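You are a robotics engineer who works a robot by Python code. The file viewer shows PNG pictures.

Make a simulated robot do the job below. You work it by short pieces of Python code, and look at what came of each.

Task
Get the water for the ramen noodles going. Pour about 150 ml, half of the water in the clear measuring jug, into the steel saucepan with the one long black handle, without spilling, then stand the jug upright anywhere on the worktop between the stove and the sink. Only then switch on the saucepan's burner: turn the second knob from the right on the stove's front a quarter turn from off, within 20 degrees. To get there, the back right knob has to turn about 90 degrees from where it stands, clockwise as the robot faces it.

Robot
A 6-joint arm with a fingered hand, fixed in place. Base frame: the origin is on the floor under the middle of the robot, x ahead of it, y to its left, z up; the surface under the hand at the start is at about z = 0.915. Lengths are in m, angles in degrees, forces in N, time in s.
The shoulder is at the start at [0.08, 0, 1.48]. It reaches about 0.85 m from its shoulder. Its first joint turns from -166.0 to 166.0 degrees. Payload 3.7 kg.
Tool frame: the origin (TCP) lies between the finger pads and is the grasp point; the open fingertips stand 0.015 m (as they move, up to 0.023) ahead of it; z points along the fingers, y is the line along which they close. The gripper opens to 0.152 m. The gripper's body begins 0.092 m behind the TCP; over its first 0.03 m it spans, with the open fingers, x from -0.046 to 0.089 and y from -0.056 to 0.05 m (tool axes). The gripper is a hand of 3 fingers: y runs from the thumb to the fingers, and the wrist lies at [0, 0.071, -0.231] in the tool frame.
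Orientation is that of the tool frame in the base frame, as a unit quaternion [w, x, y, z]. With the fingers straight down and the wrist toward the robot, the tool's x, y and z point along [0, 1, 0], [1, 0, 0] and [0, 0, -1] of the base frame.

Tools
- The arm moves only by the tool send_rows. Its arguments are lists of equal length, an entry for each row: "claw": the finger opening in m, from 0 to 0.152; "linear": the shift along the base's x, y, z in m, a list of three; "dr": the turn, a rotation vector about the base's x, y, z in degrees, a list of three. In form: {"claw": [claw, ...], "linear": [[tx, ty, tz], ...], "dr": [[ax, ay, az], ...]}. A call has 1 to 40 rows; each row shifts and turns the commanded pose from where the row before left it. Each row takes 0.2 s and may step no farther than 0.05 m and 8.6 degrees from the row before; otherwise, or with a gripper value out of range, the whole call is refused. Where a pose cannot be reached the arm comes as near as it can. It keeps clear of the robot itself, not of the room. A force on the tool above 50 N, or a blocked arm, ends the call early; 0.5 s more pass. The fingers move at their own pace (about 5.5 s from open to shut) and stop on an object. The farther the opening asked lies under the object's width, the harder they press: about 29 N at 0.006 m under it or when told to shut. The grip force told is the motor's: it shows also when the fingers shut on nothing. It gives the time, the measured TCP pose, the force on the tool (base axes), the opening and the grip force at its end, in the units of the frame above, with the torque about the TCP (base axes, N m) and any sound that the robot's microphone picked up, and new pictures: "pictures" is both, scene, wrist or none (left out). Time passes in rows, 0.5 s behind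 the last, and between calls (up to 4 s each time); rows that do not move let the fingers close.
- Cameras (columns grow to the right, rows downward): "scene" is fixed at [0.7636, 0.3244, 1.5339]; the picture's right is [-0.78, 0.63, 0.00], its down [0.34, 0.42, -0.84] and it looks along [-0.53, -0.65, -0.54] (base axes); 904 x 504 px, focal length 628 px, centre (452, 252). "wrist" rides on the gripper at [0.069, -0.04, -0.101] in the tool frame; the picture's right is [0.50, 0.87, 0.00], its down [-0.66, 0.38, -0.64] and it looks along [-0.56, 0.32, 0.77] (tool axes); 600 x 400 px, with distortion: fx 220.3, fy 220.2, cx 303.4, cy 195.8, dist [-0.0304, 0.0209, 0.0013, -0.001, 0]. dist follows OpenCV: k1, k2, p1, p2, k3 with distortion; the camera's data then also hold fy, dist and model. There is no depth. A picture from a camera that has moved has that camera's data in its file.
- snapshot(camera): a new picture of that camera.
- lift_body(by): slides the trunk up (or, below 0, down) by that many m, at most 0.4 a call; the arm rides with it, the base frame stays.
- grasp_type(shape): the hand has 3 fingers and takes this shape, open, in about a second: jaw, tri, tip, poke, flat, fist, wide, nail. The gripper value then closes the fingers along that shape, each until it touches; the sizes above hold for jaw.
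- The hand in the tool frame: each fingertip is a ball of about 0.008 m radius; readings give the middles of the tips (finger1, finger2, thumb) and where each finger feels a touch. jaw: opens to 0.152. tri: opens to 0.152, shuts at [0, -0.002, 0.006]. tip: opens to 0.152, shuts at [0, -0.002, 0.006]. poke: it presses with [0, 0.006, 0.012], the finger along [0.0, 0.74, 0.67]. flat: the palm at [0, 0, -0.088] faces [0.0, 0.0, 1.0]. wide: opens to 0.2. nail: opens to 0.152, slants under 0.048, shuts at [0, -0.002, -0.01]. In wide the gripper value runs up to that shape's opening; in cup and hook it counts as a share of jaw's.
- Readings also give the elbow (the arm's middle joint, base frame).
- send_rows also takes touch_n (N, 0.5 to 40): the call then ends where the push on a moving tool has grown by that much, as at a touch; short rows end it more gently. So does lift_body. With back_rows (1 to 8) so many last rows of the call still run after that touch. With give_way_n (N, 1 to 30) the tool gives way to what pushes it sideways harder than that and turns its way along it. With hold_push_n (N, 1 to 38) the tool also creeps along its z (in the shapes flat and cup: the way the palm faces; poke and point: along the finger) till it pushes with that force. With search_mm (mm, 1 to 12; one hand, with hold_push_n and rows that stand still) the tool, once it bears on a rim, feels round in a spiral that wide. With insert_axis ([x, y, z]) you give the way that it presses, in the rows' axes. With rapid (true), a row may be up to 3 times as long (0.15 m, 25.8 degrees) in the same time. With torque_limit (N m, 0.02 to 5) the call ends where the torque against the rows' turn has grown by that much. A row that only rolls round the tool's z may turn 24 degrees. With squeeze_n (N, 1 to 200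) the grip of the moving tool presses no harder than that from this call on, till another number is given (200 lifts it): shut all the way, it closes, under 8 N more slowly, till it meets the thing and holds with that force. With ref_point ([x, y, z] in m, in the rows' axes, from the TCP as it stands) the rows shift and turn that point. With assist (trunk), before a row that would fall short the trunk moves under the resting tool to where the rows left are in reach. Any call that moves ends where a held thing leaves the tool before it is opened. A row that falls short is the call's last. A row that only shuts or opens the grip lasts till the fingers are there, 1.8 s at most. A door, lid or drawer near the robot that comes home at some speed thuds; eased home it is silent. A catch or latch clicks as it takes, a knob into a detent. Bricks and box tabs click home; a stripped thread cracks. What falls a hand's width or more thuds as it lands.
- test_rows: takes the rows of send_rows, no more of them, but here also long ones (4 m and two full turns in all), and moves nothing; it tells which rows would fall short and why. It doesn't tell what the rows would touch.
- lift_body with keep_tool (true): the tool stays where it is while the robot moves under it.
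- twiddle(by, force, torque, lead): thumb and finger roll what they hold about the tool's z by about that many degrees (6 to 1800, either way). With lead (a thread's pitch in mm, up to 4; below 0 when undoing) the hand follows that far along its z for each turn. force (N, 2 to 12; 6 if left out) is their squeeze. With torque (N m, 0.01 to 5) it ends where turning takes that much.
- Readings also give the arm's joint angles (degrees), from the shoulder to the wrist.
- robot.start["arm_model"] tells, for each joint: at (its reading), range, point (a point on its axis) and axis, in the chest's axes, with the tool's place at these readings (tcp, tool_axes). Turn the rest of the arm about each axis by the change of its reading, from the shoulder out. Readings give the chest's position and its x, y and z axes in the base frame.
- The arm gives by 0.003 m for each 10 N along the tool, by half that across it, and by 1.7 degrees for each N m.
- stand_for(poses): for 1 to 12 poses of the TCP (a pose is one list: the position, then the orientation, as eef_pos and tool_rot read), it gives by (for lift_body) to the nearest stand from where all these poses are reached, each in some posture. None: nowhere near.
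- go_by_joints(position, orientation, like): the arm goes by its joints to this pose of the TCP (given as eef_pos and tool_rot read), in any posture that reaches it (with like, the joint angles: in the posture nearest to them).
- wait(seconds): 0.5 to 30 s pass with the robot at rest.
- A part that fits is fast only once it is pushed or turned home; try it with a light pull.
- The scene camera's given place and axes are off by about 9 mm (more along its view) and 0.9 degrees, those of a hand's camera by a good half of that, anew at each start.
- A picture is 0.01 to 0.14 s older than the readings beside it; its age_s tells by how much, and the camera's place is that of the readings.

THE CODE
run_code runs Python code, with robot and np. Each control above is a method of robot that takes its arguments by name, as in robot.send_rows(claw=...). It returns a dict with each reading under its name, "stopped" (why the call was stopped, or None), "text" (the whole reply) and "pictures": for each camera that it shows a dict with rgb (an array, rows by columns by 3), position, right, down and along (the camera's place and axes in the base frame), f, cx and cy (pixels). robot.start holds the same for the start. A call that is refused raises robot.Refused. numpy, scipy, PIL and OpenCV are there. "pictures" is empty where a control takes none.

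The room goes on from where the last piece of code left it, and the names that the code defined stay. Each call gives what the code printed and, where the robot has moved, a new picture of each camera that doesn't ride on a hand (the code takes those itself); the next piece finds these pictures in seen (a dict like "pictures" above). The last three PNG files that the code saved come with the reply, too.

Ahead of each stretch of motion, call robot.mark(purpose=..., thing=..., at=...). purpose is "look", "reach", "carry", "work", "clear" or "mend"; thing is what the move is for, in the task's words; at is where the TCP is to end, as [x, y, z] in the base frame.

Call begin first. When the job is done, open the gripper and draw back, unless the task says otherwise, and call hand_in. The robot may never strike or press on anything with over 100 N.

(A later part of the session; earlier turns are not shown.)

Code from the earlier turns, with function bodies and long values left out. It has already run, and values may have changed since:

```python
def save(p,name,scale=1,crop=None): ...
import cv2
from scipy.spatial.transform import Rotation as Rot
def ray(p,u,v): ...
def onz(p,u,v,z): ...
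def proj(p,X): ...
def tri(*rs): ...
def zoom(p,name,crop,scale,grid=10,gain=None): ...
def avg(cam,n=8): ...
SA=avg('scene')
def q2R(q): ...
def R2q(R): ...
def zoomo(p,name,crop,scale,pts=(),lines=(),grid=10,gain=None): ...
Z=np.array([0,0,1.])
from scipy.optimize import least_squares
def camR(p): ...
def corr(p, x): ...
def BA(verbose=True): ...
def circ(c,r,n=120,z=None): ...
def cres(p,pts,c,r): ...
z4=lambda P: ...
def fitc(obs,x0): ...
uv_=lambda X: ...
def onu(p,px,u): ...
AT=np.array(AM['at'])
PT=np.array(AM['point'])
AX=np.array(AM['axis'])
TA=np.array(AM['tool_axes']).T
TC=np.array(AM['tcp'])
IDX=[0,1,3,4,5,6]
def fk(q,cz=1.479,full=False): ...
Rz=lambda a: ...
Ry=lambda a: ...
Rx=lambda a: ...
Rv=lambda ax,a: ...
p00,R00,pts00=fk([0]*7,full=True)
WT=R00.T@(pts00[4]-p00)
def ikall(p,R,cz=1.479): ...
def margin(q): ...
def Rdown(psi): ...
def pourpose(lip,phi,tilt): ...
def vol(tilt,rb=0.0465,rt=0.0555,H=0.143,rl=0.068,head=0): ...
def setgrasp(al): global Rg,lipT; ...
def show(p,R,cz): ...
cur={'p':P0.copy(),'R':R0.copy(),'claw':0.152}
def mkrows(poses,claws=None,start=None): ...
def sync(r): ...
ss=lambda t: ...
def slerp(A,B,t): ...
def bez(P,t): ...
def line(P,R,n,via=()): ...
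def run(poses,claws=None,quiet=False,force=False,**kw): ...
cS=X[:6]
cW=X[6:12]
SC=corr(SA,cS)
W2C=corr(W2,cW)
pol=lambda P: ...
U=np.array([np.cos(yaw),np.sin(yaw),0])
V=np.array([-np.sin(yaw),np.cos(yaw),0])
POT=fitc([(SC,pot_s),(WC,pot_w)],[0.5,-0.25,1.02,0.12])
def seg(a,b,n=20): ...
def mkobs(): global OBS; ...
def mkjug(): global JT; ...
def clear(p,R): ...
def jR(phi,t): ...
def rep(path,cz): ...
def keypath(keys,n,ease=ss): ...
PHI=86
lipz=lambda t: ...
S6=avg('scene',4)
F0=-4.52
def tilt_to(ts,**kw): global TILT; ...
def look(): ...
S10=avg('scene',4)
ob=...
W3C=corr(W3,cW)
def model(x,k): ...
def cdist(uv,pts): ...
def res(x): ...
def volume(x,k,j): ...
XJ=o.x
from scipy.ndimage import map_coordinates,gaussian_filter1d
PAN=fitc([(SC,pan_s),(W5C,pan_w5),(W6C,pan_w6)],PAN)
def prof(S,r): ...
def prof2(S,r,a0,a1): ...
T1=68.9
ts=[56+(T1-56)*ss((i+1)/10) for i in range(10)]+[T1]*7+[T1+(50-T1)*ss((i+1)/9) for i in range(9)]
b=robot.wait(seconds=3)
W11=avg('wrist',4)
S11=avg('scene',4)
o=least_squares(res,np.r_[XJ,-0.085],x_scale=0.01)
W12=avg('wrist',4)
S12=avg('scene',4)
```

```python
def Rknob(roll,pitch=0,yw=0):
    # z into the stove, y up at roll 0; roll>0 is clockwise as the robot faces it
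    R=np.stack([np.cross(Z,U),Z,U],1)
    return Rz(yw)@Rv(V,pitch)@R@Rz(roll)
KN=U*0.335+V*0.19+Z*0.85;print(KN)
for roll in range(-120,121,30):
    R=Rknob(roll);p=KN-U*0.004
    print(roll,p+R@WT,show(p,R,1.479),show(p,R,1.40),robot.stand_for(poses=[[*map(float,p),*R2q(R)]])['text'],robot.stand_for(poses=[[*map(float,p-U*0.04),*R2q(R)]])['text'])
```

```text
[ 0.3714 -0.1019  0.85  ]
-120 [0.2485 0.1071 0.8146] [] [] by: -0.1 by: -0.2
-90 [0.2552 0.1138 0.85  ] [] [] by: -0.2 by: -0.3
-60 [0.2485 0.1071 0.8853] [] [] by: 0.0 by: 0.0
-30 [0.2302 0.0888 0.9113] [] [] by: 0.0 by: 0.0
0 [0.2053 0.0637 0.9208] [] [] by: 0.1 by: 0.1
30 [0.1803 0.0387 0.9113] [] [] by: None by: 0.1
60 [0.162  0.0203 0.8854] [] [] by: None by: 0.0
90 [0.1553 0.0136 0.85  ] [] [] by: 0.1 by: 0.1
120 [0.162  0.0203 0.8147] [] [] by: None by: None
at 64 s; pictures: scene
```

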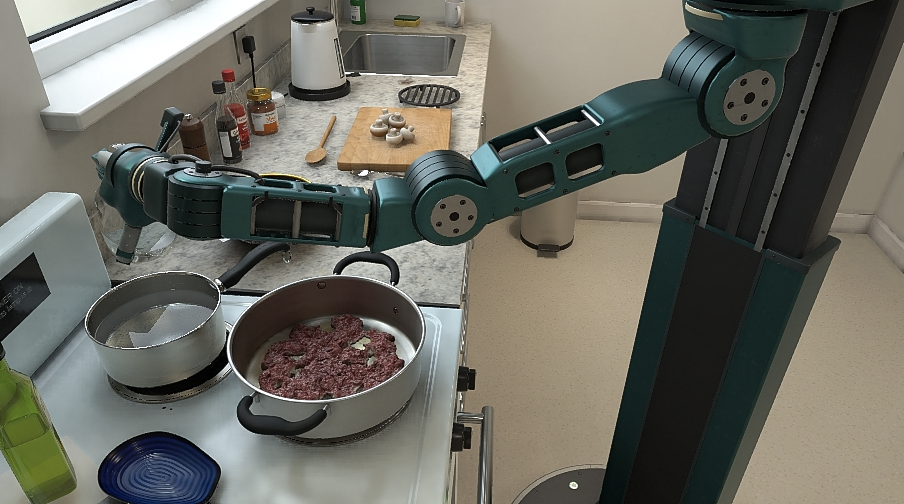

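```python
def ikall(p,R,cz=1.479):
    l1=np.hypot(.035,.3412);a1=np.arctan2(.035,.3412);l2=np.hypot(.0351,.2618);a2=np.arctan2(-.0351,.2618)
    w=p+R@WT-np.array([0.0808,0.0001,cz]);D=np.linalg.norm(w)
    if D>l1+l2: return []
    q1=-np.degrees(np.arctan2(w[1],w[0]));rho=np.hypot(w[0],w[1]);b=np.arctan2(rho,-w[2])
    e=np.arccos((D*D-l1*l1-l2*l2)/(2*l1*l2));out=[]
    g=np.arctan2(l2*np.sin(e),l1+l2*np.cos(e))
    q2=np.degrees(b-g-a1);q4=np.degrees(e+a1-a2)
    M=(Rz(-q1)@Ry(-(q2+q4))).T@R@R00.T
    a,bb,c=Rot.from_matrix(M).as_euler('ZYZ',degrees=True)
    wr=lambda x:(x+180)%360-180
    for A,B,C in((a,bb,c),(a+180,-bb,c+180)):
        out.append(np.array([q1,q2,0,q4,wr(-A),-B,wr(-C)]))
    return out
for roll in range(-120,121,30):
    R=Rknob(roll);p=KN-U*0.004
    for cz in (1.479,1.42,1.36):
        S=ikall(p,R,cz)
        print(roll,cz,[x[:2] for x in show(p,R,cz)],'elbow',fk(S[0],cz,True)[2][2] if S else None)
print('column',[onz(SC,*px,1.15) for px in [(664,205),(805,265),(840,240)]])
def onx(p,px,x):
    o,d=ray(p,*px); return o+d*(x-o[0])/d[0]
for x in (-0.02,0,0.02,0.04): print(x,onx(SC,(664,205),x),onx(SC,(805,265),x))
```

```text
-120 1.479 [] elbow None
-120 1.42 [] elbow None
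-120 1.36 [([-33, -1, 0, 48, -89, -120, 15], -5)] elbow [0.1069 0.0167 1.0185]
-90 1.479 [] elbow None
-90 1.42 [([-33, 13, 0, 17, -65, -103, 63], 12)] elbow [0.1723 0.0597 1.0949]
-90 1.36 [([-33, -5, 0, 64, -74, -114, 35], 1)] elbow [0.0838 0.0021 1.0171]
-60 1.479 [] elbow None
-60 1.42 [([-33, -3, 0, 54, -61, -95, 68], 20)] elbow [0.0957 0.0096 1.0775]
-60 1.36 [([-33, -11, 0, 78, -63, -103, 53], 12)] elbow [ 0.0561 -0.0157  1.0183]
-30 1.479 [([-31, 1, 0, 38, -62, -69, 102], 36)] elbow [0.114  0.0198 1.1382]
-30 1.42 [([-31, -11, 0, 69, -57, -79, 84], 36)] elbow [ 0.0544 -0.0156  1.0784]
-30 1.36 [([-31, -17, 0, 89, -55, -87, 72], 28)] elbow [ 0.0246 -0.0333  1.0234]
0 1.479 [([-27, -8, 0, 51, -70, -51, 123], 49), ([-27, -8, 0, 51, 110, 51, -57], 4)] elbow [ 0.0693 -0.0058  1.1363]
0 1.42 [([-27, -17, 0, 77, -59, -58, 105], 49), ([-27, -17, 0, 77, 121, 58, -75], -3)] elbow [ 0.0203 -0.0309  1.0839]
0 1.36 [([-27, -23, 0, 96, -53, -65, 92], 43)] elbow [-0.0081 -0.0454  1.0319]
30 1.479 [([-21, -11, 0, 50, -102, -36, 170], 2), ([-21, -11, 0, 50, 78, 36, -10], 19)] elbow [ 0.0529 -0.0107  1.1374]
30 1.42 [([-21, -21, 0, 76, -79, -36, 141], 31), ([-21, -21, 0, 76, 101, 36, -39], 19)] elbow [-0.0021 -0.0321  1.0888]
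30 1.36 [([-21, -27, 0, 95, -63, -40, 121], 39), ([-21, -27, 0, 95, 117, 40, -59], 15)] elbow [-0.0347 -0.0447  1.0402]
60 1.479 [([-14, -6, 0, 32, -150, -48, -127], 14), ([-14, -6, 0, 32, 30, 48, 53], 7)] elbow [0.081  0.0001 1.1361]
60 1.42 [([-14, -20, 0, 68, -134, -31, -148], 24), ([-14, -20, 0, 68, 46, 31, 32], 24)] elbow [-0.0025 -0.0207  1.088 ]
60 1.36 [([-14, -28, 0, 89, -111, -23, -174], -2), ([-14, -28, 0, 89, 69, 23, 6], 32)] elbow [-0.0443 -0.0311  1.0422]
90 1.479 [] elbow None
90 1.42 [([-10, -15, 0, 51, -161, -55, -101], 3), ([-10, -15, 0, 51, 19, 55, 79], 0)] elbow [ 0.0293 -0.0093  1.0811]
90 1.36 [([-10, -25, 0, 78, -156, -40, -109], 8), ([-10, -25, 0, 78, 24, 40, 71], 15)] elbow [-0.0294 -0.0199  1.0359]
120 1.479 [] elbow None
120 1.42 [] elbow None
120 1.36 [([-14, -19, 0, 63, -156, -67, -83], 8)] elbow [ 0.0075 -0.0182  1.0255]
column [array([ 0.1034, -0.027 ,  1.15  ]), array([0.101 , 0.1517, 1.15  ]), array([0.0154, 0.1539, 1.15  ])]
-0.02 [-0.02   -0.0935  1.0794] [-0.02    0.1189  1.0811]
0 [ 0.     -0.0828  1.0908] [0.     0.1243 1.0924]
0.02 [ 0.02   -0.072   1.1023] [0.02   0.1298 1.1038]
0.04 [ 0.04   -0.0612  1.1137] [0.04   0.1352 1.1152]
at 64 s; pictures: none, as the robot has not moved
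```

```python
PS=np.array([0.168,-0.528,1.045]);SPS=-5
pp,RR=pourpose(lipz(50),PHI,50)
k3=[[0,pp[0],pp[1],pp[2]+0.14,PHI,50],[0.25,0.50,-0.45,1.228,70,29],[0.48,0.38,-0.475,1.205,52,13],[0.72,0.245,-0.515,1.16,25,2],[0.88,0.178,-0.527,1.10,SPS+7,0],[1,PS[0],PS[1],1.053,SPS,0]]
p3=keypath(k3,28);rep(p3[::2],1.45)
assert all(max(margin(q) for q in ikall(p,R,1.45) if q[5]<0)>3 for p,R in p3)
robot.mark(purpose='carry',thing='clear measuring jug',at=PS.tolist())
r=robot.lift_body(by=0.14);print(r['eef_pos'],r['chest position'],r['stopped'])
cur['p']=cur['p']+[0,0,0.14]
r=run(p3)
W13=avg('wrist',3);S13=avg('scene',4)
zoom(W13,'a.png',(0,0,600,400),2,grid=20)
zoom(S13,'b.png',(60,100,480,420),3,grid=20)
```

```text
[ 0.609 -0.493  1.254] tilt 50 [([28, 64, 0, 38, -77, -53, -125], 36, 1.33)] ({'panel': 0.06}, 1.132)
[ 0.598 -0.485  1.251] tilt 47 [([28, 62, 0, 45, -72, -57, -130], 42, 1.32)] ({'panel': 0.069}, 1.126)
[ 0.576 -0.471  1.245] tilt 42 [([28, 59, 0, 54, -66, -64, -137], 35, 1.3)] ({}, 1.116)
[ 0.544 -0.457  1.238] tilt 36 [([29, 56, 0, 62, -61, -72, -142], 30, 1.29)] ({}, 1.104)
[ 0.503 -0.45   1.229] tilt 29 [([32, 54, 0, 70, -56, -82, -144], 28, 1.28)] ({'panh': 0.067}, 1.091)
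[ 0.454 -0.456  1.219] tilt 22 [([37, 53, 0, 76, -51, -90, -146], 25, 1.27)] ({'panh': 0.055}, 1.081)
[ 0.398 -0.47   1.209] tilt 15 [([44, 52, 0, 80, -46, -97, -145], 18, 1.27)] ({'panh': 0.057}, 1.071)
[ 0.338 -0.487  1.194] tilt 9 [([52, 51, 0, 82, -43, -102, -142], 13, 1.26)] ({}, 1.058)
[ 0.277 -0.507  1.175] tilt 4 [([61, 50, 0, 81, -40, -105, -137], 10, 1.26)] ({}, 1.042)
[ 0.227 -0.519  1.149] tilt 1 [([67, 49, 0, 78, -40, -106, -128], 9, 1.25)] ({}, 1.018)
[ 0.187 -0.526  1.115] tilt 0 [([71, 47, 0, 72, -41, -106, -117], 9, 1.25)] ({}, 0.984)
[ 0.173 -0.527  1.086] tilt 0 [([72, 47, 0, 68, -42, -105, -110], 10, 1.24)] ({}, 0.956)
[ 0.169 -0.528  1.066] tilt 0 [([73, 46, 0, 64, -41, -104, -105], 11, 1.24)] ({}, 0.936)
[ 0.168 -0.528  1.054] tilt 0 [([73, 46, 0, 62, -41, -103, -103], 12, 1.24)] ({}, 0.924)
[0.6109, -0.4931, 1.254] [0.0005, -0.001, 1.4498] None
t: 72.0
eef_pos: [0.1655, -0.5266, 1.0539]
tool_rot: [0.001, 0.588, 0.809, 0.0]
wrist_force: [-0.8, 0.9, -3.3]
torque: [0.04, 0.01, -0.01]
width: 0.1127
grasp_force: 21.7
shape: jaw
fingertips: [[0.0535, 0.0313, 0.008], [-0.0539, 0.0314, 0.0068], [-0.0004, -0.0675, 0.0063]]
touch: [[0.0492, 0.027, 0.005], [-0.0494, 0.0289, 0.0058], [0.0013, -0.062, -0.0141]]
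joint angles: [73.0, 45.4, 0.0, 63.1, -41.2, -103.4, -102.8]
elbow: [0.1601, -0.2574, 1.2335]
joints allow a turn about the tool's z of: [30.0, -70.0]
trunk travel left (down, up): [-0.81, 0.03]
chest position: [0.0028, -0.0007, 1.45]
chest axes: [[1.0, 0.0, -0.0002], [0.0, 1.0, 0.0006], [0.0002, -0.0006, 1.0]]
stopped None err [-0.0025  0.0014  0.0009] [-0.0673 -0.0927 -0.0211]
at 72 s; pictures: scene, a.png, b.png
```

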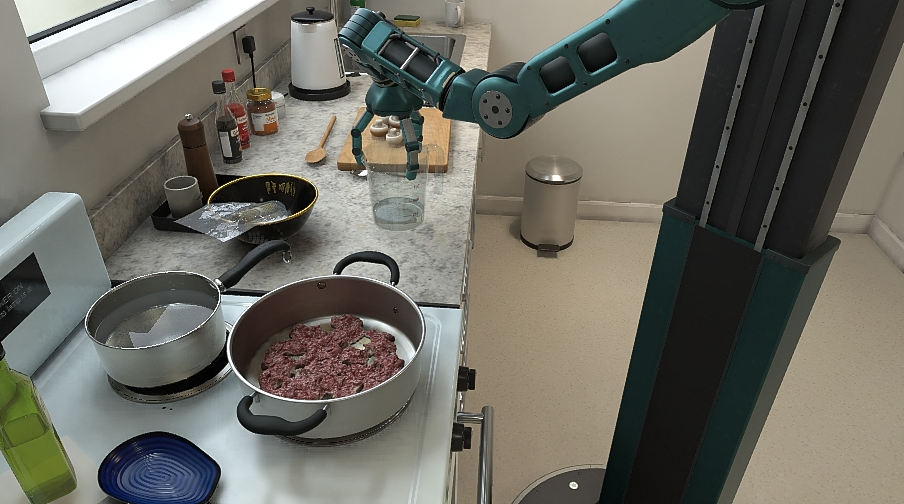

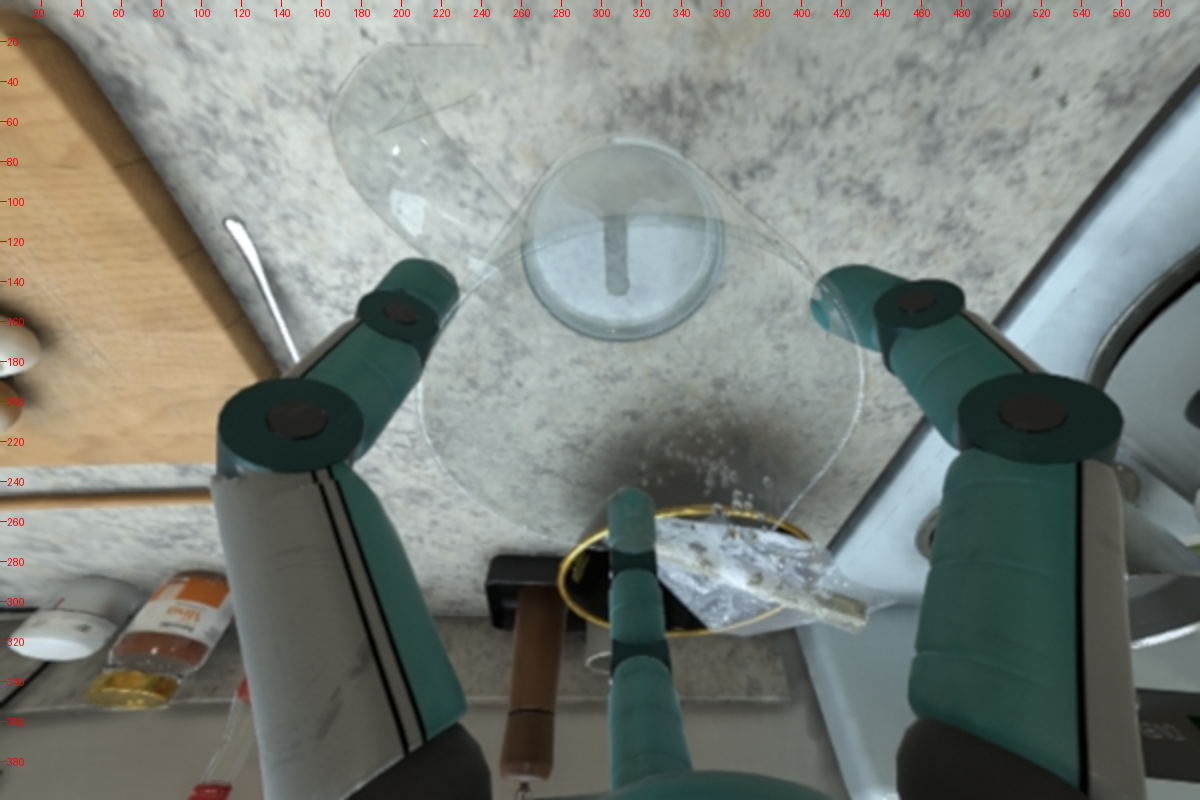

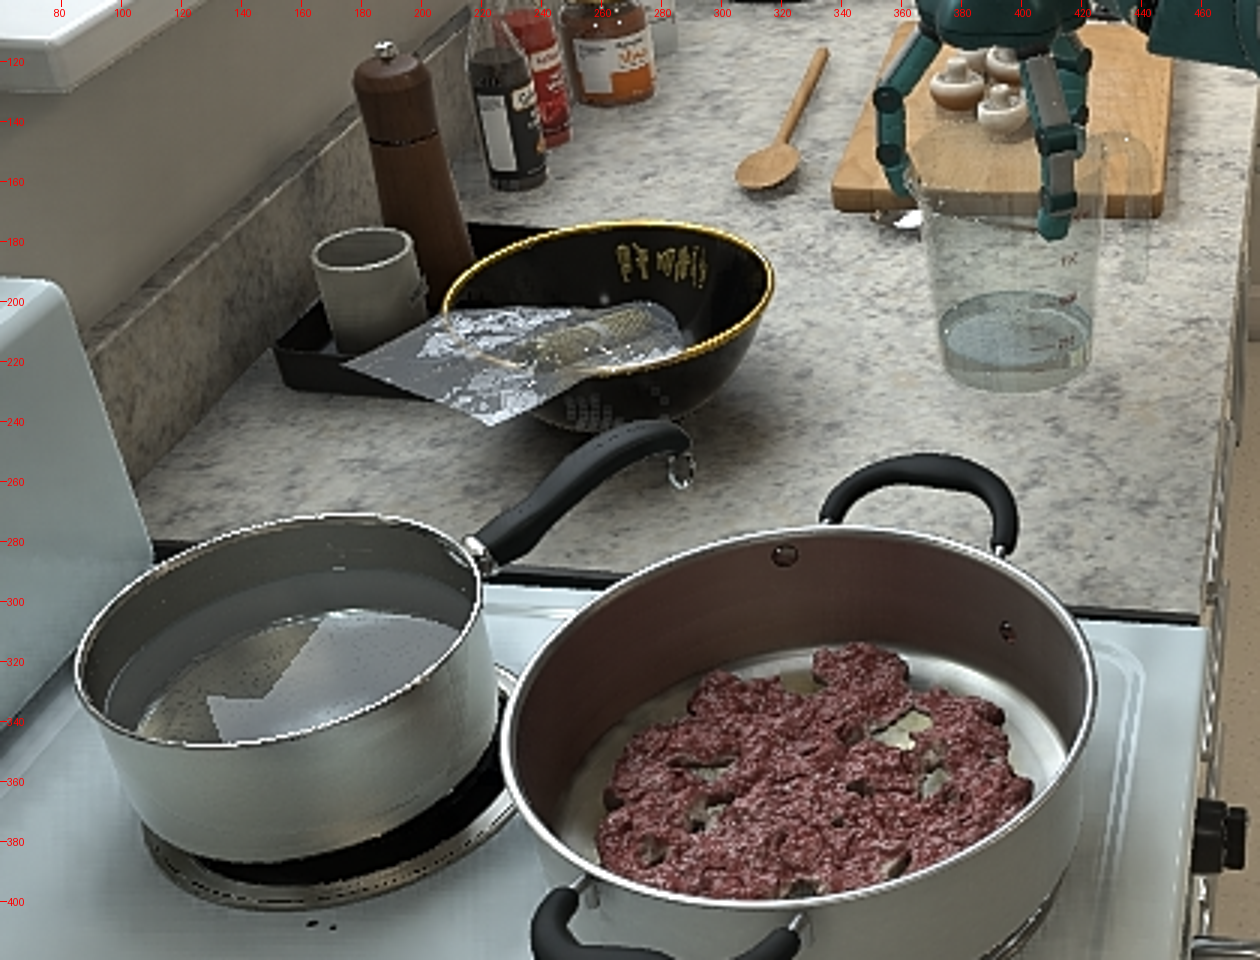

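```python
Rs=jR(SPS,0)
r=run([(np.r_[PS[:2],z],Rs) for z in (1.051,1.049,1.0475,1.046,1.045,1.044,1.043)],touch_n=3.5)
sync(r)
S14=avg('scene',8);W14=avg('wrist',4)
zoom(S14,'a.png',(360,180,440,240),14);zoom(SA,'b.png',(360,180,440,240),14)
zoom(W14,'c.png',(245,55,395,230),6)
```

```text
t: 74.5
eef_pos: [0.1678, -0.527, 1.0463]
tool_rot: [0.0, 0.588, 0.809, 0.0]
wrist_force: [0.5, 0.3, -1.4]
torque: [0.01, 0.02, 0.0]
width: 0.1126
grasp_force: 21.2
shape: jaw
fingertips: [[0.0535, 0.0313, 0.008], [-0.0539, 0.0314, 0.0068], [-0.0004, -0.0675, 0.0063]]
touch: [[0.0496, 0.0286, 0.0055], [-0.0492, 0.0288, 0.0058], [0.0008, -0.0621, -0.0144]]
joint angles: [73.0, 45.3, 0.0, 61.5, -41.0, -102.2, -101.6]
elbow: [0.1597, -0.2582, 1.2357]
joints allow a turn about the tool's z of: [50.0, -70.0]
trunk travel left (down, up): [-0.811, 0.029]
chest position: [0.0027, -0.0004, 1.45]
chest axes: [[1.0, 0.0, -0.0001], [0.0, 1.0, 0.0004], [0.0001, -0.0004, 1.0]]
stopped in row 7: the force on the tool changed by as much as was asked; the commanded pose now lies on the row's line, as far along as the tool got
stopped stopped in row 7: the force on the tool changed by as much as was asked; the commanded pose now lies on the row's line, as far along as the tool got err [-0.0002  0.001   0.0033] [ 0.      0.     -0.0211]
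at 74 s; pictures: scene, a.png, b.png, c.png
```

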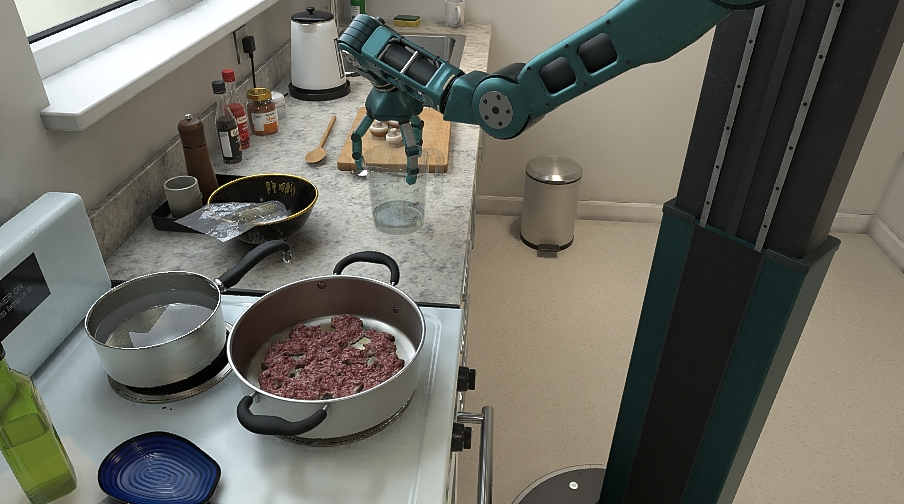

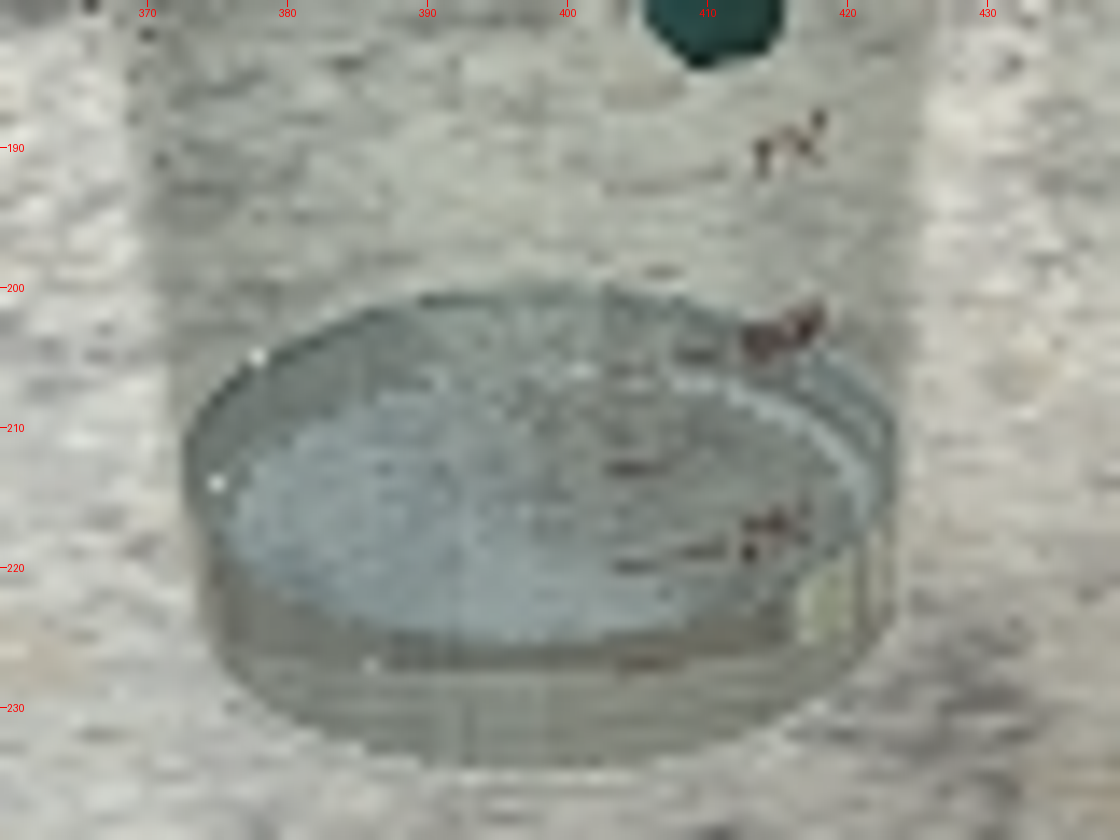

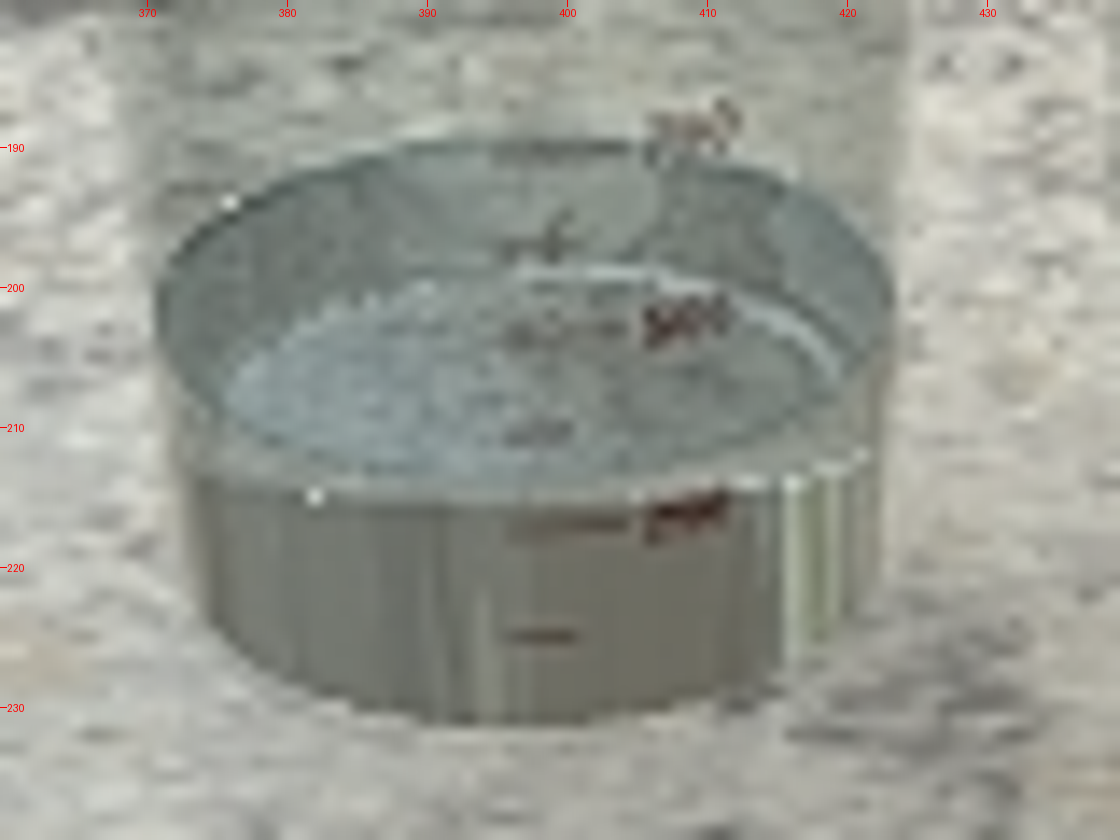

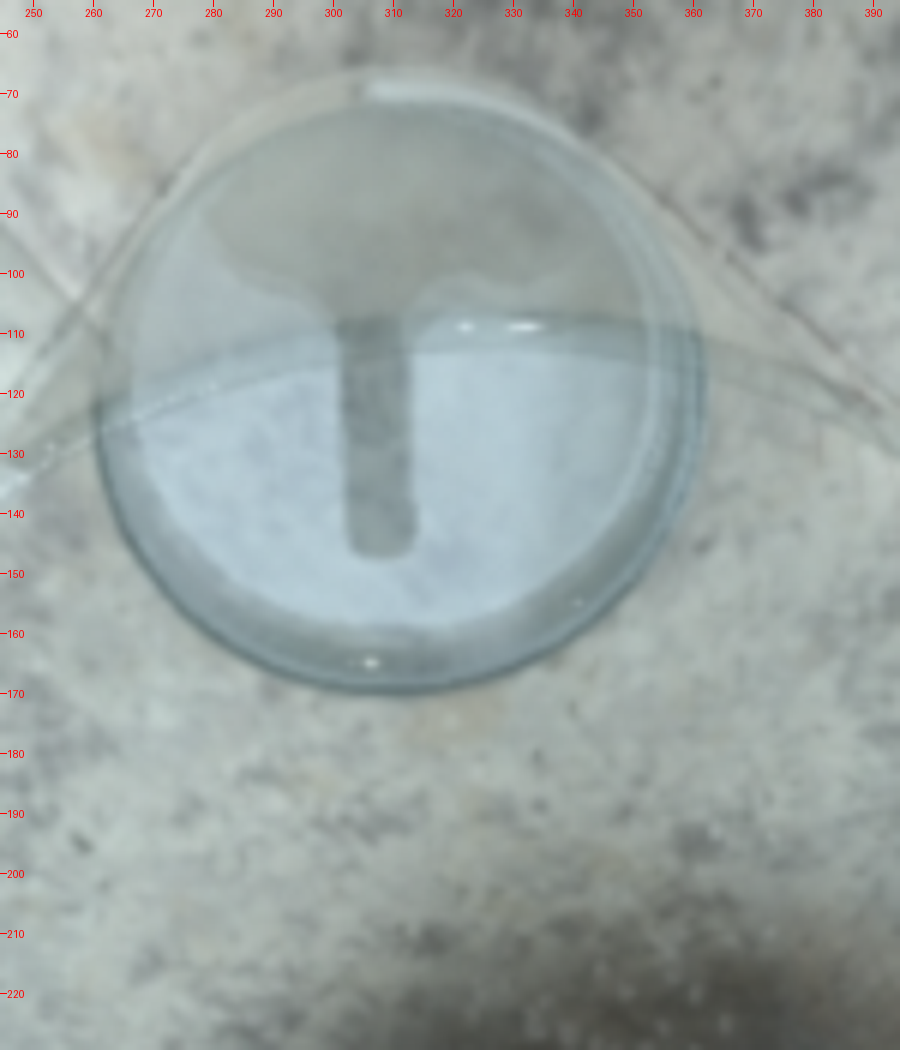

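```python
def edgefit(p,x0,rfun,angs,name=None):
    x=np.array(x0,float);im=p['rgb'][...,0].astype(float)
    for it in range(3):
        pts=[]
        for a in np.radians(angs):
            rs=rfun(x[2])+np.linspace(-0.0022,0.0022,45)
            uv=proj(p,np.stack([x[0]+rs*np.cos(a),x[1]+rs*np.sin(a),np.full(45,x[2])],1))
            g=np.gradient(gaussian_filter1d(map_coordinates(im,[uv[:,1],uv[:,0]],order=3),3));pts.append(uv[g[3:-3].argmax()+3])
        o=least_squares(lambda x:cres(p,pts,x,rfun(x[2])),x,diff_step=1e-4,loss='soft_l1',f_scale=0.3);x=o.x
    print(x,'mad',np.median(np.abs(o.fun)))
    if name: zoomo(p,name,(245,55,395,200),6,[],[circ(x,rfun(x[2]),60)])
    return x
rf=lambda z:0.050+0.064*(z-0.959)
W14C=corr(W14,cW)
def init(p,pts): return least_squares(lambda x:cres(p,pts,x,rf(x[2])),[0.165,-0.53,0.95],diff_step=1e-4).x
A=edgefit(W3C,init(W3C,ob['4']['wall']),rf,np.arange(0,360,4),'a.png')
B=edgefit(W14C,init(W14C,[(260,121),(362.3,119),(310,170.7),(313,70.7),(275,157),(346,156.5)]),rf,np.arange(0,360,4),'b.png')
A2=edgefit(W2C,[0.1628,-0.5398,.959],rf,np.arange(-170,30,4))
print('cam z',W3C['position'],W14C['position'])
print('drop',A[2]-B[2],(A[2]-B[2])*np.pi*rf((A[2]+B[2])/2)**2*1e6)
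```

```text
[ 0.163  -0.5375  0.9606] mad 0.1384777366502845
[ 0.1684 -0.5274  0.9417] mad 0.1303116597623437
[ 0.162  -0.5378  0.962 ] mad 0.07667361629360978
cam z [ 0.1049 -0.4709  1.1446] [ 0.0971 -0.475   1.1432]
drop 0.0189467227123854 145.82566926451378
at 74 s; pictures: a.png, b.png
```

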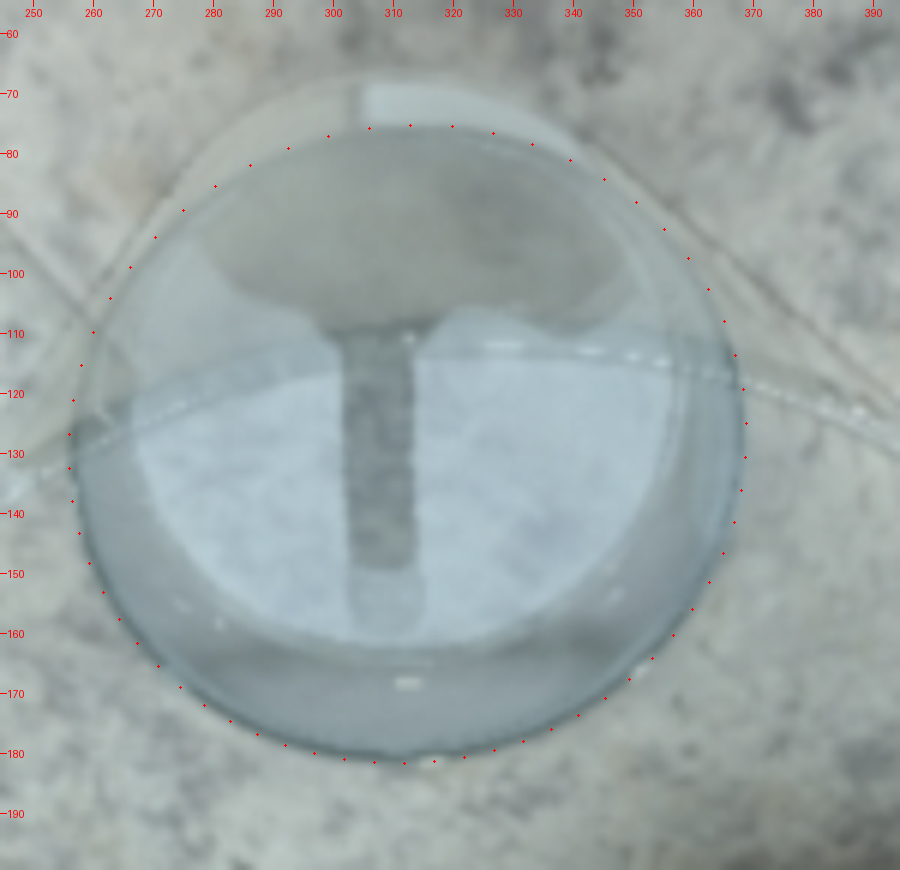

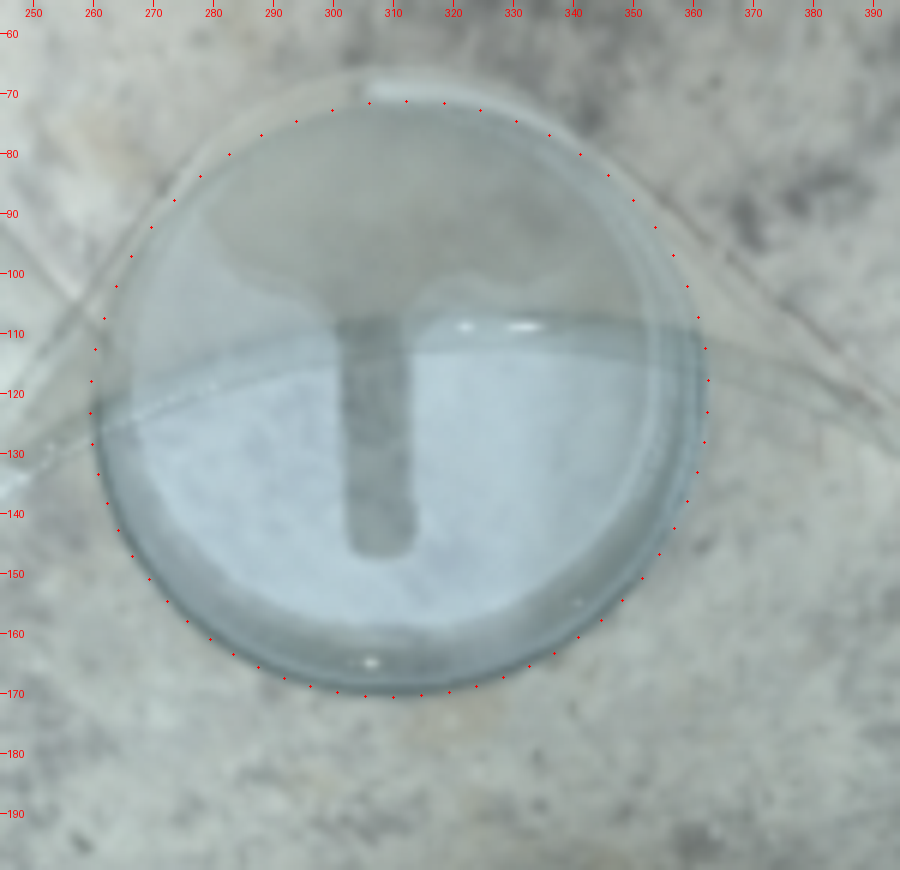

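```python
def ortho(p,c,z=0.915,half=0.16,n=640):
    g=np.linspace(-half,half,n);xx,yy=np.meshgrid(c[0]+g,c[1]+g)
    uv=proj(p,np.stack([xx.ravel(),yy.ravel(),np.full(n*n,z)],1)).reshape(n,n,2).astype(np.float32)
    return cv2.remap(p['rgb'].mean(2).astype(np.float32),uv[...,0],uv[...,1],cv2.INTER_CUBIC),uv
oa,uva=ortho(W3C,(0.165,-0.53));obb,uvb=ortho(W14C,(0.165,-0.53))
pa=[];pb=[]
for y in range(40,600,24):
    for x in range(40,600,24):
        if min(uva[y-24:y+24,x-24:x+24,1].min(),uvb[y-32:y+32,x-32:x+32,1].min())<2: continue
        T=oa[y-24:y+24,x-24:x+24];M=cv2.matchTemplate(obb[y-32:y+32,x-32:x+32],T,cv2.TM_CCOEFF_NORMED)
        j,i=np.unravel_index(M.argmax(),M.shape)
        if M.max()>0.92 and 0<i<16 and 0<j<16 and T.std()<25:
            dx=(M[j,i-1]-M[j,i+1])/(2*(M[j,i-1]-2*M[j,i]+M[j,i+1]));dy=(M[j-1,i]-M[j+1,i])/(2*(M[j-1,i]-2*M[j,i]+M[j+1,i]))
            k=0.32/639;pa.append([0.165-.16+x*k,-0.53-.16+y*k,0.915]);pb.append([0.165-.16+(x+i-8+dx)*k,-0.53-.16+(y+j-8+dy)*k,0.915])
pa=np.array(pa);uvB=proj(W14C,np.array(pb));print(len(pa))
o=least_squares(lambda x:(proj(corr(W14C,x),pa)-uvB).ravel(),np.zeros(6),loss='soft_l1',f_scale=0.2)
print(o.x,np.median(np.abs(o.fun)))
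W14D=corr(W14C,o.x);print(W14D['position'])
B=edgefit(W14D,B,rf,np.arange(0,360,4))
print('drop',A[2]-B[2],(A[2]-B[2])*np.pi*rf((A[2]+B[2])/2)**2*1e6)
```

```text
166
[-0.0001  0.0012 -0.0009  0.0034 -0.0009  0.0001] 0.040868778315996224
[ 0.0973 -0.4754  1.1447]
[ 0.168  -0.5275  0.9425] mad 0.1226242806249456
drop 0.018130590358230503 139.69150740228716
at 74 s; pictures: none, as the robot has not moved
```

```python
def Rax(ax,a):
    K=np.array([[0,-ax[2],ax[1]],[ax[2],0,-ax[0]],[-ax[1],ax[0],0]]);return np.eye(3)+np.sin(a)*K+(1-np.cos(a))*K@K
AXn=[a/np.linalg.norm(a) if np.linalg.norm(a)>0 else a for a in AX]
def fk(q,cz=1.479,full=False):
    R=np.eye(3);t=np.array([0.0008,-0.0001,cz]);pts=[]
    for i in IDX:
        pts.append(R@PT[i]+t);Ri=Rax(AXn[i],np.radians(q[i]-AT[i]));t=t+R@(PT[i]-Ri@PT[i]);R=R@Ri
    return (R@TC+t,R@TA,pts) if full else (R@TC+t,R@TA)
HS=np.array([[.08*np.cos(a),.08*np.sin(a),z,.012] for a in np.radians([30,150,270]) for z in (.006,-.04)]+[[0,0,-.115,.055],[.072,-.046,-.11,.025],[0,.02,-.17,.045]])
def spheres(q,cz):
    p,R,pts=fk(q,cz,True);e,w=pts[2],pts[4]
    return np.r_[np.c_[p+HS[:,:3]@R.T,HS[:,3]],[[*w,.06],[*e,.055],[*(e+w)/2,.05]]],p,R
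def sdist(S):
    u=S[:,:3]@U;v=S[:,:3]@V;z=S[:,2]
    def box(a,b): return np.hypot(np.maximum(a,0),np.maximum(b,0))+np.minimum(np.maximum(a,b),0)
    d=[box(0.345-u,z-0.92),box(0.322-u,z-0.885),np.hypot(u-0.30,z-0.765)-0.012,box(np.hypot(S[:,0]-POT[0],S[:,1]-POT[1])-0.17,z-1.03),box(np.hypot(S[:,0]-0.148,S[:,1]+0.526)-0.08,z-1.062),box(S[:,0]+0.045,np.abs(S[:,1])-0.11)]
    return np.min(d,0)-S[:,3]
CZ=1.45
Pup=np.r_[PS[:2],1.10]
qa=[q for q in ikall(Pup,Rs,CZ) if q[5]<0][0]
KN=U*0.335+V*0.19+Z*0.85
Rpre=Rknob(-60,8);Ppre=KN-U*0.065+Z*0.02
qb=[q for q in ikall(Ppre,Rpre,CZ) if q[5]<0][0];print(qa,qb,Rpre[:,2])
N=28
def qpath(x,ts):
    c1=qa+(qb-qa)/3;c2=qa+(qb-qa)*2/3;c1[IDX]+=x[:6];c2[IDX]+=x[6:]
    return [bez([qa,c1,c2,qb],t) for t in ts]
def resq(x):
    ts=np.linspace(0,1,N+1);Q=qpath(x,ts);r=[];prev=None
    for t,q in zip(ts,Q):
        S,p,R=spheres(q,CZ);want=min(0.05,0.015+0.3*t,0.0+0.3*(1-t))
        r+=list(20*np.maximum(want-sdist(S),0));r.append(0.05*max(0,6-margin(q)));r.append(0.05*max(0,q[5]+35));r.append(0.05*max(0,30-q[3]))
        if prev: r+=list(p-prev[0])+list(0.2*(R-prev[1]).ravel())+list(0.0015*(q-prev[2]))
        prev=(p,R,q)
    return np.array(r)
o=least_squares(resq,np.zeros(12),max_nfev=60);XQ=o.x
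for q in qpath(XQ,np.linspace(0,1,15)):
    S,p,R=spheres(q,CZ);print(np.round(q),uv_(p),'z',uv_(R[:,2]),round(sdist(S).min(),3),sdist(S).argmin())
```

```text
[  73.0293   48.2892    0.       67.3195  -42.736  -108.7194 -107.8538] [ -48.2266   -7.1423    0.       64.7189  -45.1969 -105.9032   67.2375] [ 0.7014 -0.699  -0.1392]
[  73.   48.    0.   67.  -43. -109. -108.] [ 0.4916 -0.2554  1.1002] z [-0.     -0.0001 -1.    ] 0.02 4
[  62.   35.    0.   93.  -49. -109. -109.] [ 0.507  -0.1787  1.1107] z [ 0.1801 -0.156  -0.9712] 0.038 4
[  50.   25.    0.  113.  -54. -109. -105.] [ 0.501  -0.0928  1.1261] z [ 0.3774 -0.219  -0.8998] 0.059 4
[  36.   16.    0.  127.  -60. -109.  -97.] [ 0.4831 -0.0112  1.1418] z [ 0.5614 -0.1981 -0.8035] 0.05 0
[  23.    9.    0.  136.  -64. -109.  -87.] [0.4608 0.0621 1.1552] z [ 0.7102 -0.1179 -0.6941] 0.057 0
[   9.    4.    0.  140.  -68. -109.  -74.] [0.4374 0.1288 1.1644] z [ 0.815  -0.0064 -0.5795] 0.064 0
[  -5.    0.    0.  139.  -70. -109.  -58.] [0.4124 0.1912 1.1672] z [ 0.878   0.1128 -0.4651] 0.068 0
[ -18.   -3.    0.  136.  -72. -109.  -42.] [0.3834 0.2497 1.1617] z [ 0.9074  0.2242 -0.3555] 0.073 0
[ -29.   -4.    0.  129.  -72. -109.  -24.] [0.3491 0.301  1.1459] z [ 0.913   0.3181 -0.2553] 0.074 4
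[ -39.   -5.    0.  121.  -72. -109.   -6.] [0.312  0.3399 1.1188] z [ 0.906   0.3874 -0.1708] 0.05 4
[ -47.   -6.    0.  110.  -70. -109.   11.] [0.278  0.3609 1.0801] z [ 0.8987  0.4247 -0.109 ] 0.06 4
[ -52.   -6.    0.   99.  -66. -108.   28.] [0.2551 0.36   1.0315] z [ 0.9039  0.4209 -0.0755] 0.071 10
[ -55.   -6.    0.   87.  -61. -108.   43.] [0.2488 0.3337 0.9767] z [ 0.9293  0.3623 -0.0722] 0.054 4
[ -53.   -6.    0.   76.  -54. -107.   56.] [0.2578 0.2782 0.9208] z [ 0.9687  0.2291 -0.096 ] 0.035 4
[ -48.   -7.    0.   65.  -45. -106.   67.] [0.27   0.19   0.8699] z [ 0.9903  0.0001 -0.1393] 0.04 4
at 74 s; pictures: none, as the robot has not moved
```

```python
Rpre=Rknob(-55,5);Ppre=KN-U*0.06+Z*0.025
qb=[q for q in ikall(Ppre,Rpre,CZ) if q[5]<0][0];print(qb)
def resq(x):
    ts=np.linspace(0,1,N+1);Q=qpath(x,ts);r=[];prev=None
    for t,q in zip(ts,Q):
        S,p,R=spheres(q,CZ);want=min(0.045,0.015+0.3*t,0.01+0.3*(1-t))
        r+=list(20*np.maximum(want-sdist(S),0));r.append(0.05*max(0,5-margin(q)));r.append(0.05*max(0,q[3]-135));r.append(0.05*max(0,30-q[3]))
        if prev: r+=list(1.5*(p-prev[0]))+list(0.2*(R-prev[1]).ravel())+list(0.001*(q-prev[2]))
        prev=(p,R,q)
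    return np.array(r)
o=least_squares(resq,XQ,max_nfev=100);XQ=o.x
dense=[(np.r_[PS[:2],z],Rs) for z in np.linspace(cur['p'][2],1.10,30)[:-1]]+[fk(q,CZ) for q in qpath(XQ,np.linspace(0,1,400))]
def resample(dense,n):
    d=np.r_[0,np.cumsum([np.hypot(np.linalg.norm(b[0]-a[0]),0.3*Rot.from_matrix(b[1]@a[1].T).magnitude()) for a,b in zip(dense,dense[1:])])]
    out=[]
    for i in range(n):
        s_=ss((i+1)/n)*d[-1];j=min(np.searchsorted(d,s_),len(d)-1);f=(s_-d[j-1])/(d[j]-d[j-1])
        out.append((dense[j-1][0]+f*(dense[j][0]-dense[j-1][0]),Rot.from_matrix(slerp(dense[j-1][1],dense[j][1],f)).as_matrix()))
    return out
p4=resample(dense,32)
rows=mkrows(p4,0.14);print(np.linalg.norm(rows['linear'],axis=1).max(),np.linalg.norm(rows['dr'],axis=1).max())
for p,R in p4[::2]:
    q=[q for q in ikall(p,R,CZ) if q[5]<0][0];S=spheres(q,CZ)[0];print(np.round(q),uv_(p),round(sdist(S).min(),3),sdist(S).argmin())
print(robot.test_rows(**rows)['text'])
turn=[(KN,Rknob(-60))]+[(KN,Rknob(a)) for a in (-45,-30,-15,0,15,30,35)]
print(robot.test_rows(**mkrows(p4+turn,0.14))['text'])
```

```text
[ -47.6075   -7.4801    0.       64.5875  -46.6487 -103.4497   72.3859]
0.04503237030997747 8.038611346901336
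[  73.   46.    0.   61.  -41. -102. -102.] [ 0.4917 -0.2554  1.05  ] -0.03 4
[  73.   47.    0.   65.  -42. -106. -105.] [ 0.4917 -0.2554  1.0781] -0.002 4
[  70.   45.    0.   76.  -46. -109. -110.] [ 0.4932 -0.243   1.1066] 0.024 0
[  63.   36.    0.   92.  -53. -108. -112.] [ 0.4952 -0.1977  1.1192] 0.049 0
[  52.   28.    0.  107.  -59. -108. -110.] [ 0.4932 -0.1285  1.1296] 0.068 4
[  39.   19.    0.  120.  -65. -108. -102.] [ 0.4835 -0.0459  1.1373] 0.05 0
[  23.   11.    0.  129.  -70. -109.  -90.] [0.4643 0.041  1.1437] 0.045 0
[   6.    4.    0.  134.  -74. -109.  -73.] [0.4349 0.1256 1.1491] 0.046 0
[ -12.   -3.    0.  135.  -76. -110.  -51.] [0.395  0.2033 1.1503] 0.048 0
[ -30.   -8.    0.  131.  -76. -110.  -26.] [0.3445 0.2693 1.14  ] 0.059 10
[ -46.  -12.    0.  121.  -73. -110.    4.] [0.2876 0.3145 1.1046] 0.044 4
[ -56.  -13.    0.  103.  -66. -108.   36.] [0.2503 0.3171 1.0282] 0.047 10
[ -56.  -11.    0.   86.  -58. -107.   55.] [0.2539 0.2808 0.9568] 0.038 4
[ -53.  -10.    0.   75.  -53. -105.   65.] [0.265  0.2409 0.9131] 0.03 4
[ -50.   -8.    0.   68.  -49. -104.   70.] [0.2719 0.2096 0.8881] 0.031 4
[ -48.   -8.    0.   65.  -47. -104.   72.] [0.2747 0.1923 0.8764] 0.033 4
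every row is in reach
fingertips at the last pose, as now bent (base frame): [[0.373, -0.023, 0.848], [0.334, -0.073, 0.936], [0.294, -0.101, 0.836]]
every row is in reach
fingertips at the last pose, as now bent (base frame): [[0.396, -0.089, 0.906], [0.333, -0.151, 0.844], [0.404, -0.08, 0.795]]
at 74 s; pictures: scene
```

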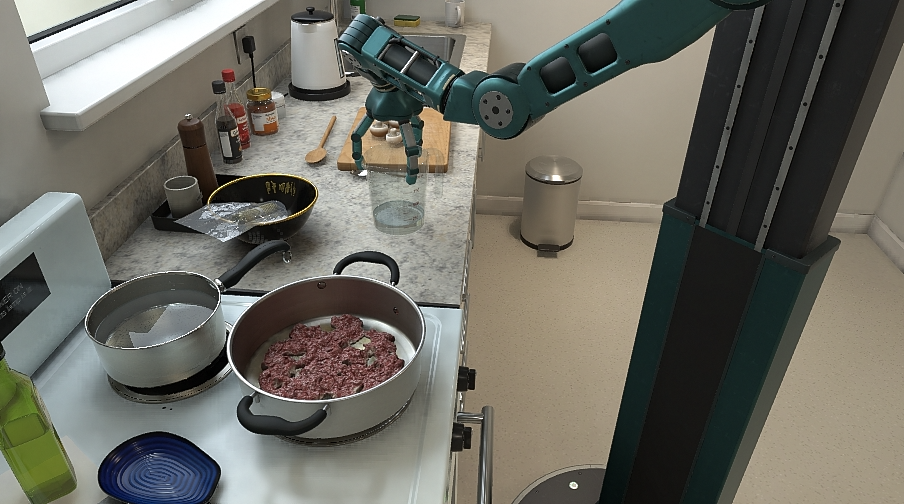

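```python
robot.mark(purpose='clear',thing='clear measuring jug',at=Pup.tolist())
hold=[(cur['p'].copy(),cur['R'].copy())]*2
r=run(hold+line(Pup,Rs,6),0.142)
S15=avg('scene',4);zoom(S15,'a.png',(330,70,470,245),5)
```

```text
t: 78.2
eef_pos: [0.169, -0.5276, 1.098]
tool_rot: [0.0, 0.588, 0.809, 0.0]
wrist_force: [0.5, 1.2, 0.1]
torque: [-0.01, 0.0, -0.03]
width: 0.1414
grasp_force: 0.0
shape: jaw
fingertips: [[0.0694, 0.0406, 0.0062], [-0.0691, 0.0399, 0.0069], [0.0001, -0.0797, 0.0062]]
joint angles: [72.9, 48.1, 0.0, 67.4, -42.6, -108.7, -107.6]
elbow: [0.1609, -0.2655, 1.2501]
joints allow a turn about the tool's z of: [10.0, -70.0]
trunk travel left (down, up): [-0.811, 0.029]
chest position: [0.0026, -0.0002, 1.45]
chest axes: [[1.0, 0.0, 0.0], [0.0, 1.0, 0.0002], [0.0, -0.0002, 1.0]]
stopped None err [ 0.001   0.0004 -0.002 ] [ 0.      0.     -0.0211]
at 78 s; pictures: scene, a.png
```

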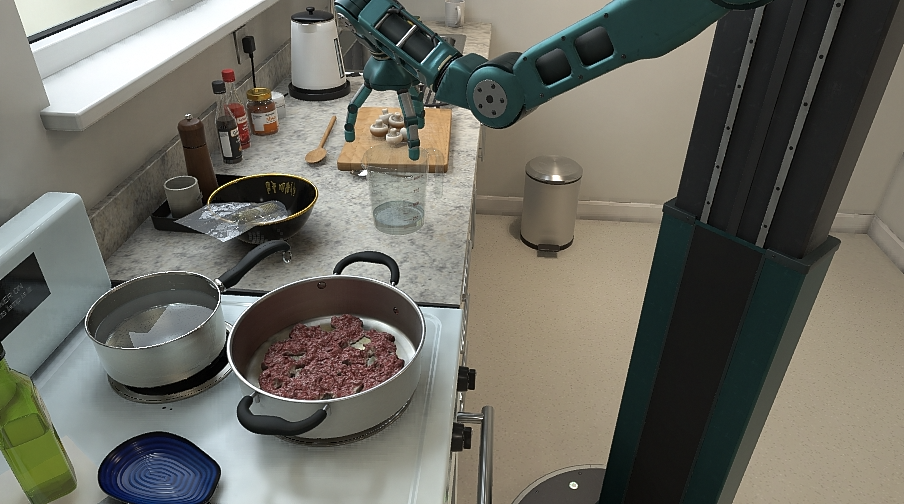

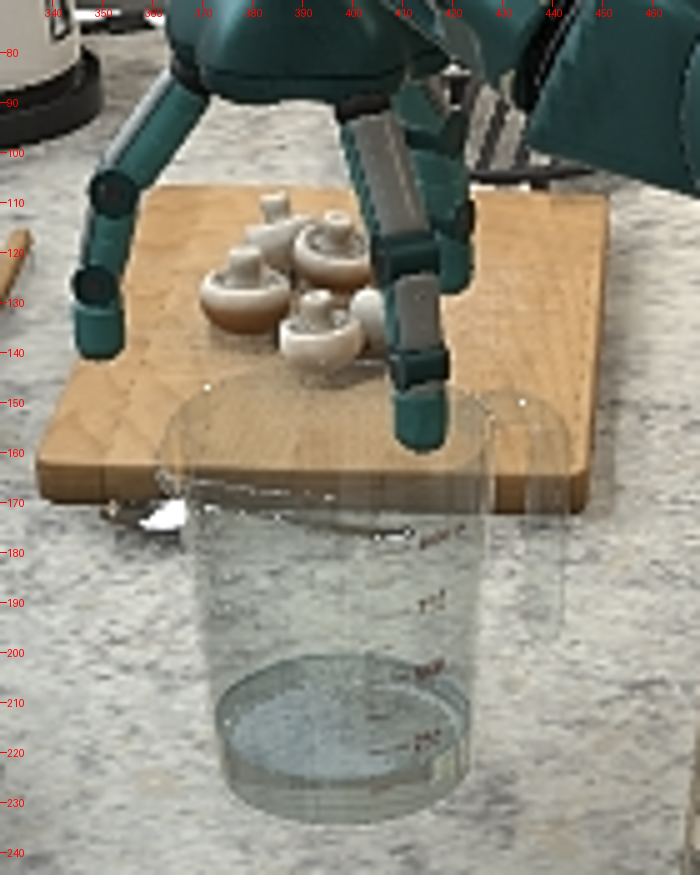

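```python
dense=[fk(q,CZ) for q in qpath(XQ,np.linspace(0,0.985,400))]
d0=cur['p']-dense[0][0]
p4=resample(dense,30)
rows=mkrows(p4,0.14);print(np.linalg.norm(rows['linear'],axis=1).max(),np.linalg.norm(rows['dr'],axis=1).max(),uv_(p4[-1][0]))
robot.mark(purpose='reach',thing='second knob from the right',at=KN.tolist())
r=run(p4,np.interp(np.arange(30),[0,3,22],[0.142,0.142,0.066]))
W16=avg('wrist',6);S16=avg('scene',6)
zoomo(corr(W16,cW),'a.png',(0,0,600,400),3,[KN],grid=20)
tips16=[np.array(r['eef_pos'])+q2R(r['tool_rot'])@np.array(t) for t in r['fingertips']]
zoomo(corr(S16,cS),'b.png',(420,330,640,504),6,tips16)
```

```text
0.04456690935223838 8.029165029185389 [0.2723 0.2077 0.8867]
t: 84.6
eef_pos: [0.3393, -0.0443, 0.8869]
tool_rot: [0.68, 0.457, 0.572, -0.031]
wrist_force: [0.3, 0.4, 0.4]
torque: [-0.02, -0.01, 0.05]
width: 0.0657
grasp_force: 0.1
shape: jaw
fingertips: [[0.0356, 0.0206, 0.0064], [-0.035, 0.0201, 0.0065], [0.0004, -0.0409, 0.0056]]
joint angles: [-49.5, -8.1, 0.0, 67.6, -48.7, -103.8, 70.5]
elbow: [0.0729, -0.0108, 1.1068]
joints allow a turn about the tool's z of: [100.0, -30.0]
trunk travel left (down, up): [-0.811, 0.029]
chest position: [0.0013, -0.0006, 1.4505]
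chest axes: [[1.0, 0.0, 0.0], [0.0, 1.0, 0.0], [0.0, 0.0, 1.0]]
stopped None err [-0.0002  0.0007  0.0002] [ 0.0625 -0.2834  0.0676]
at 85 s; pictures: scene, a.png, b.png
```

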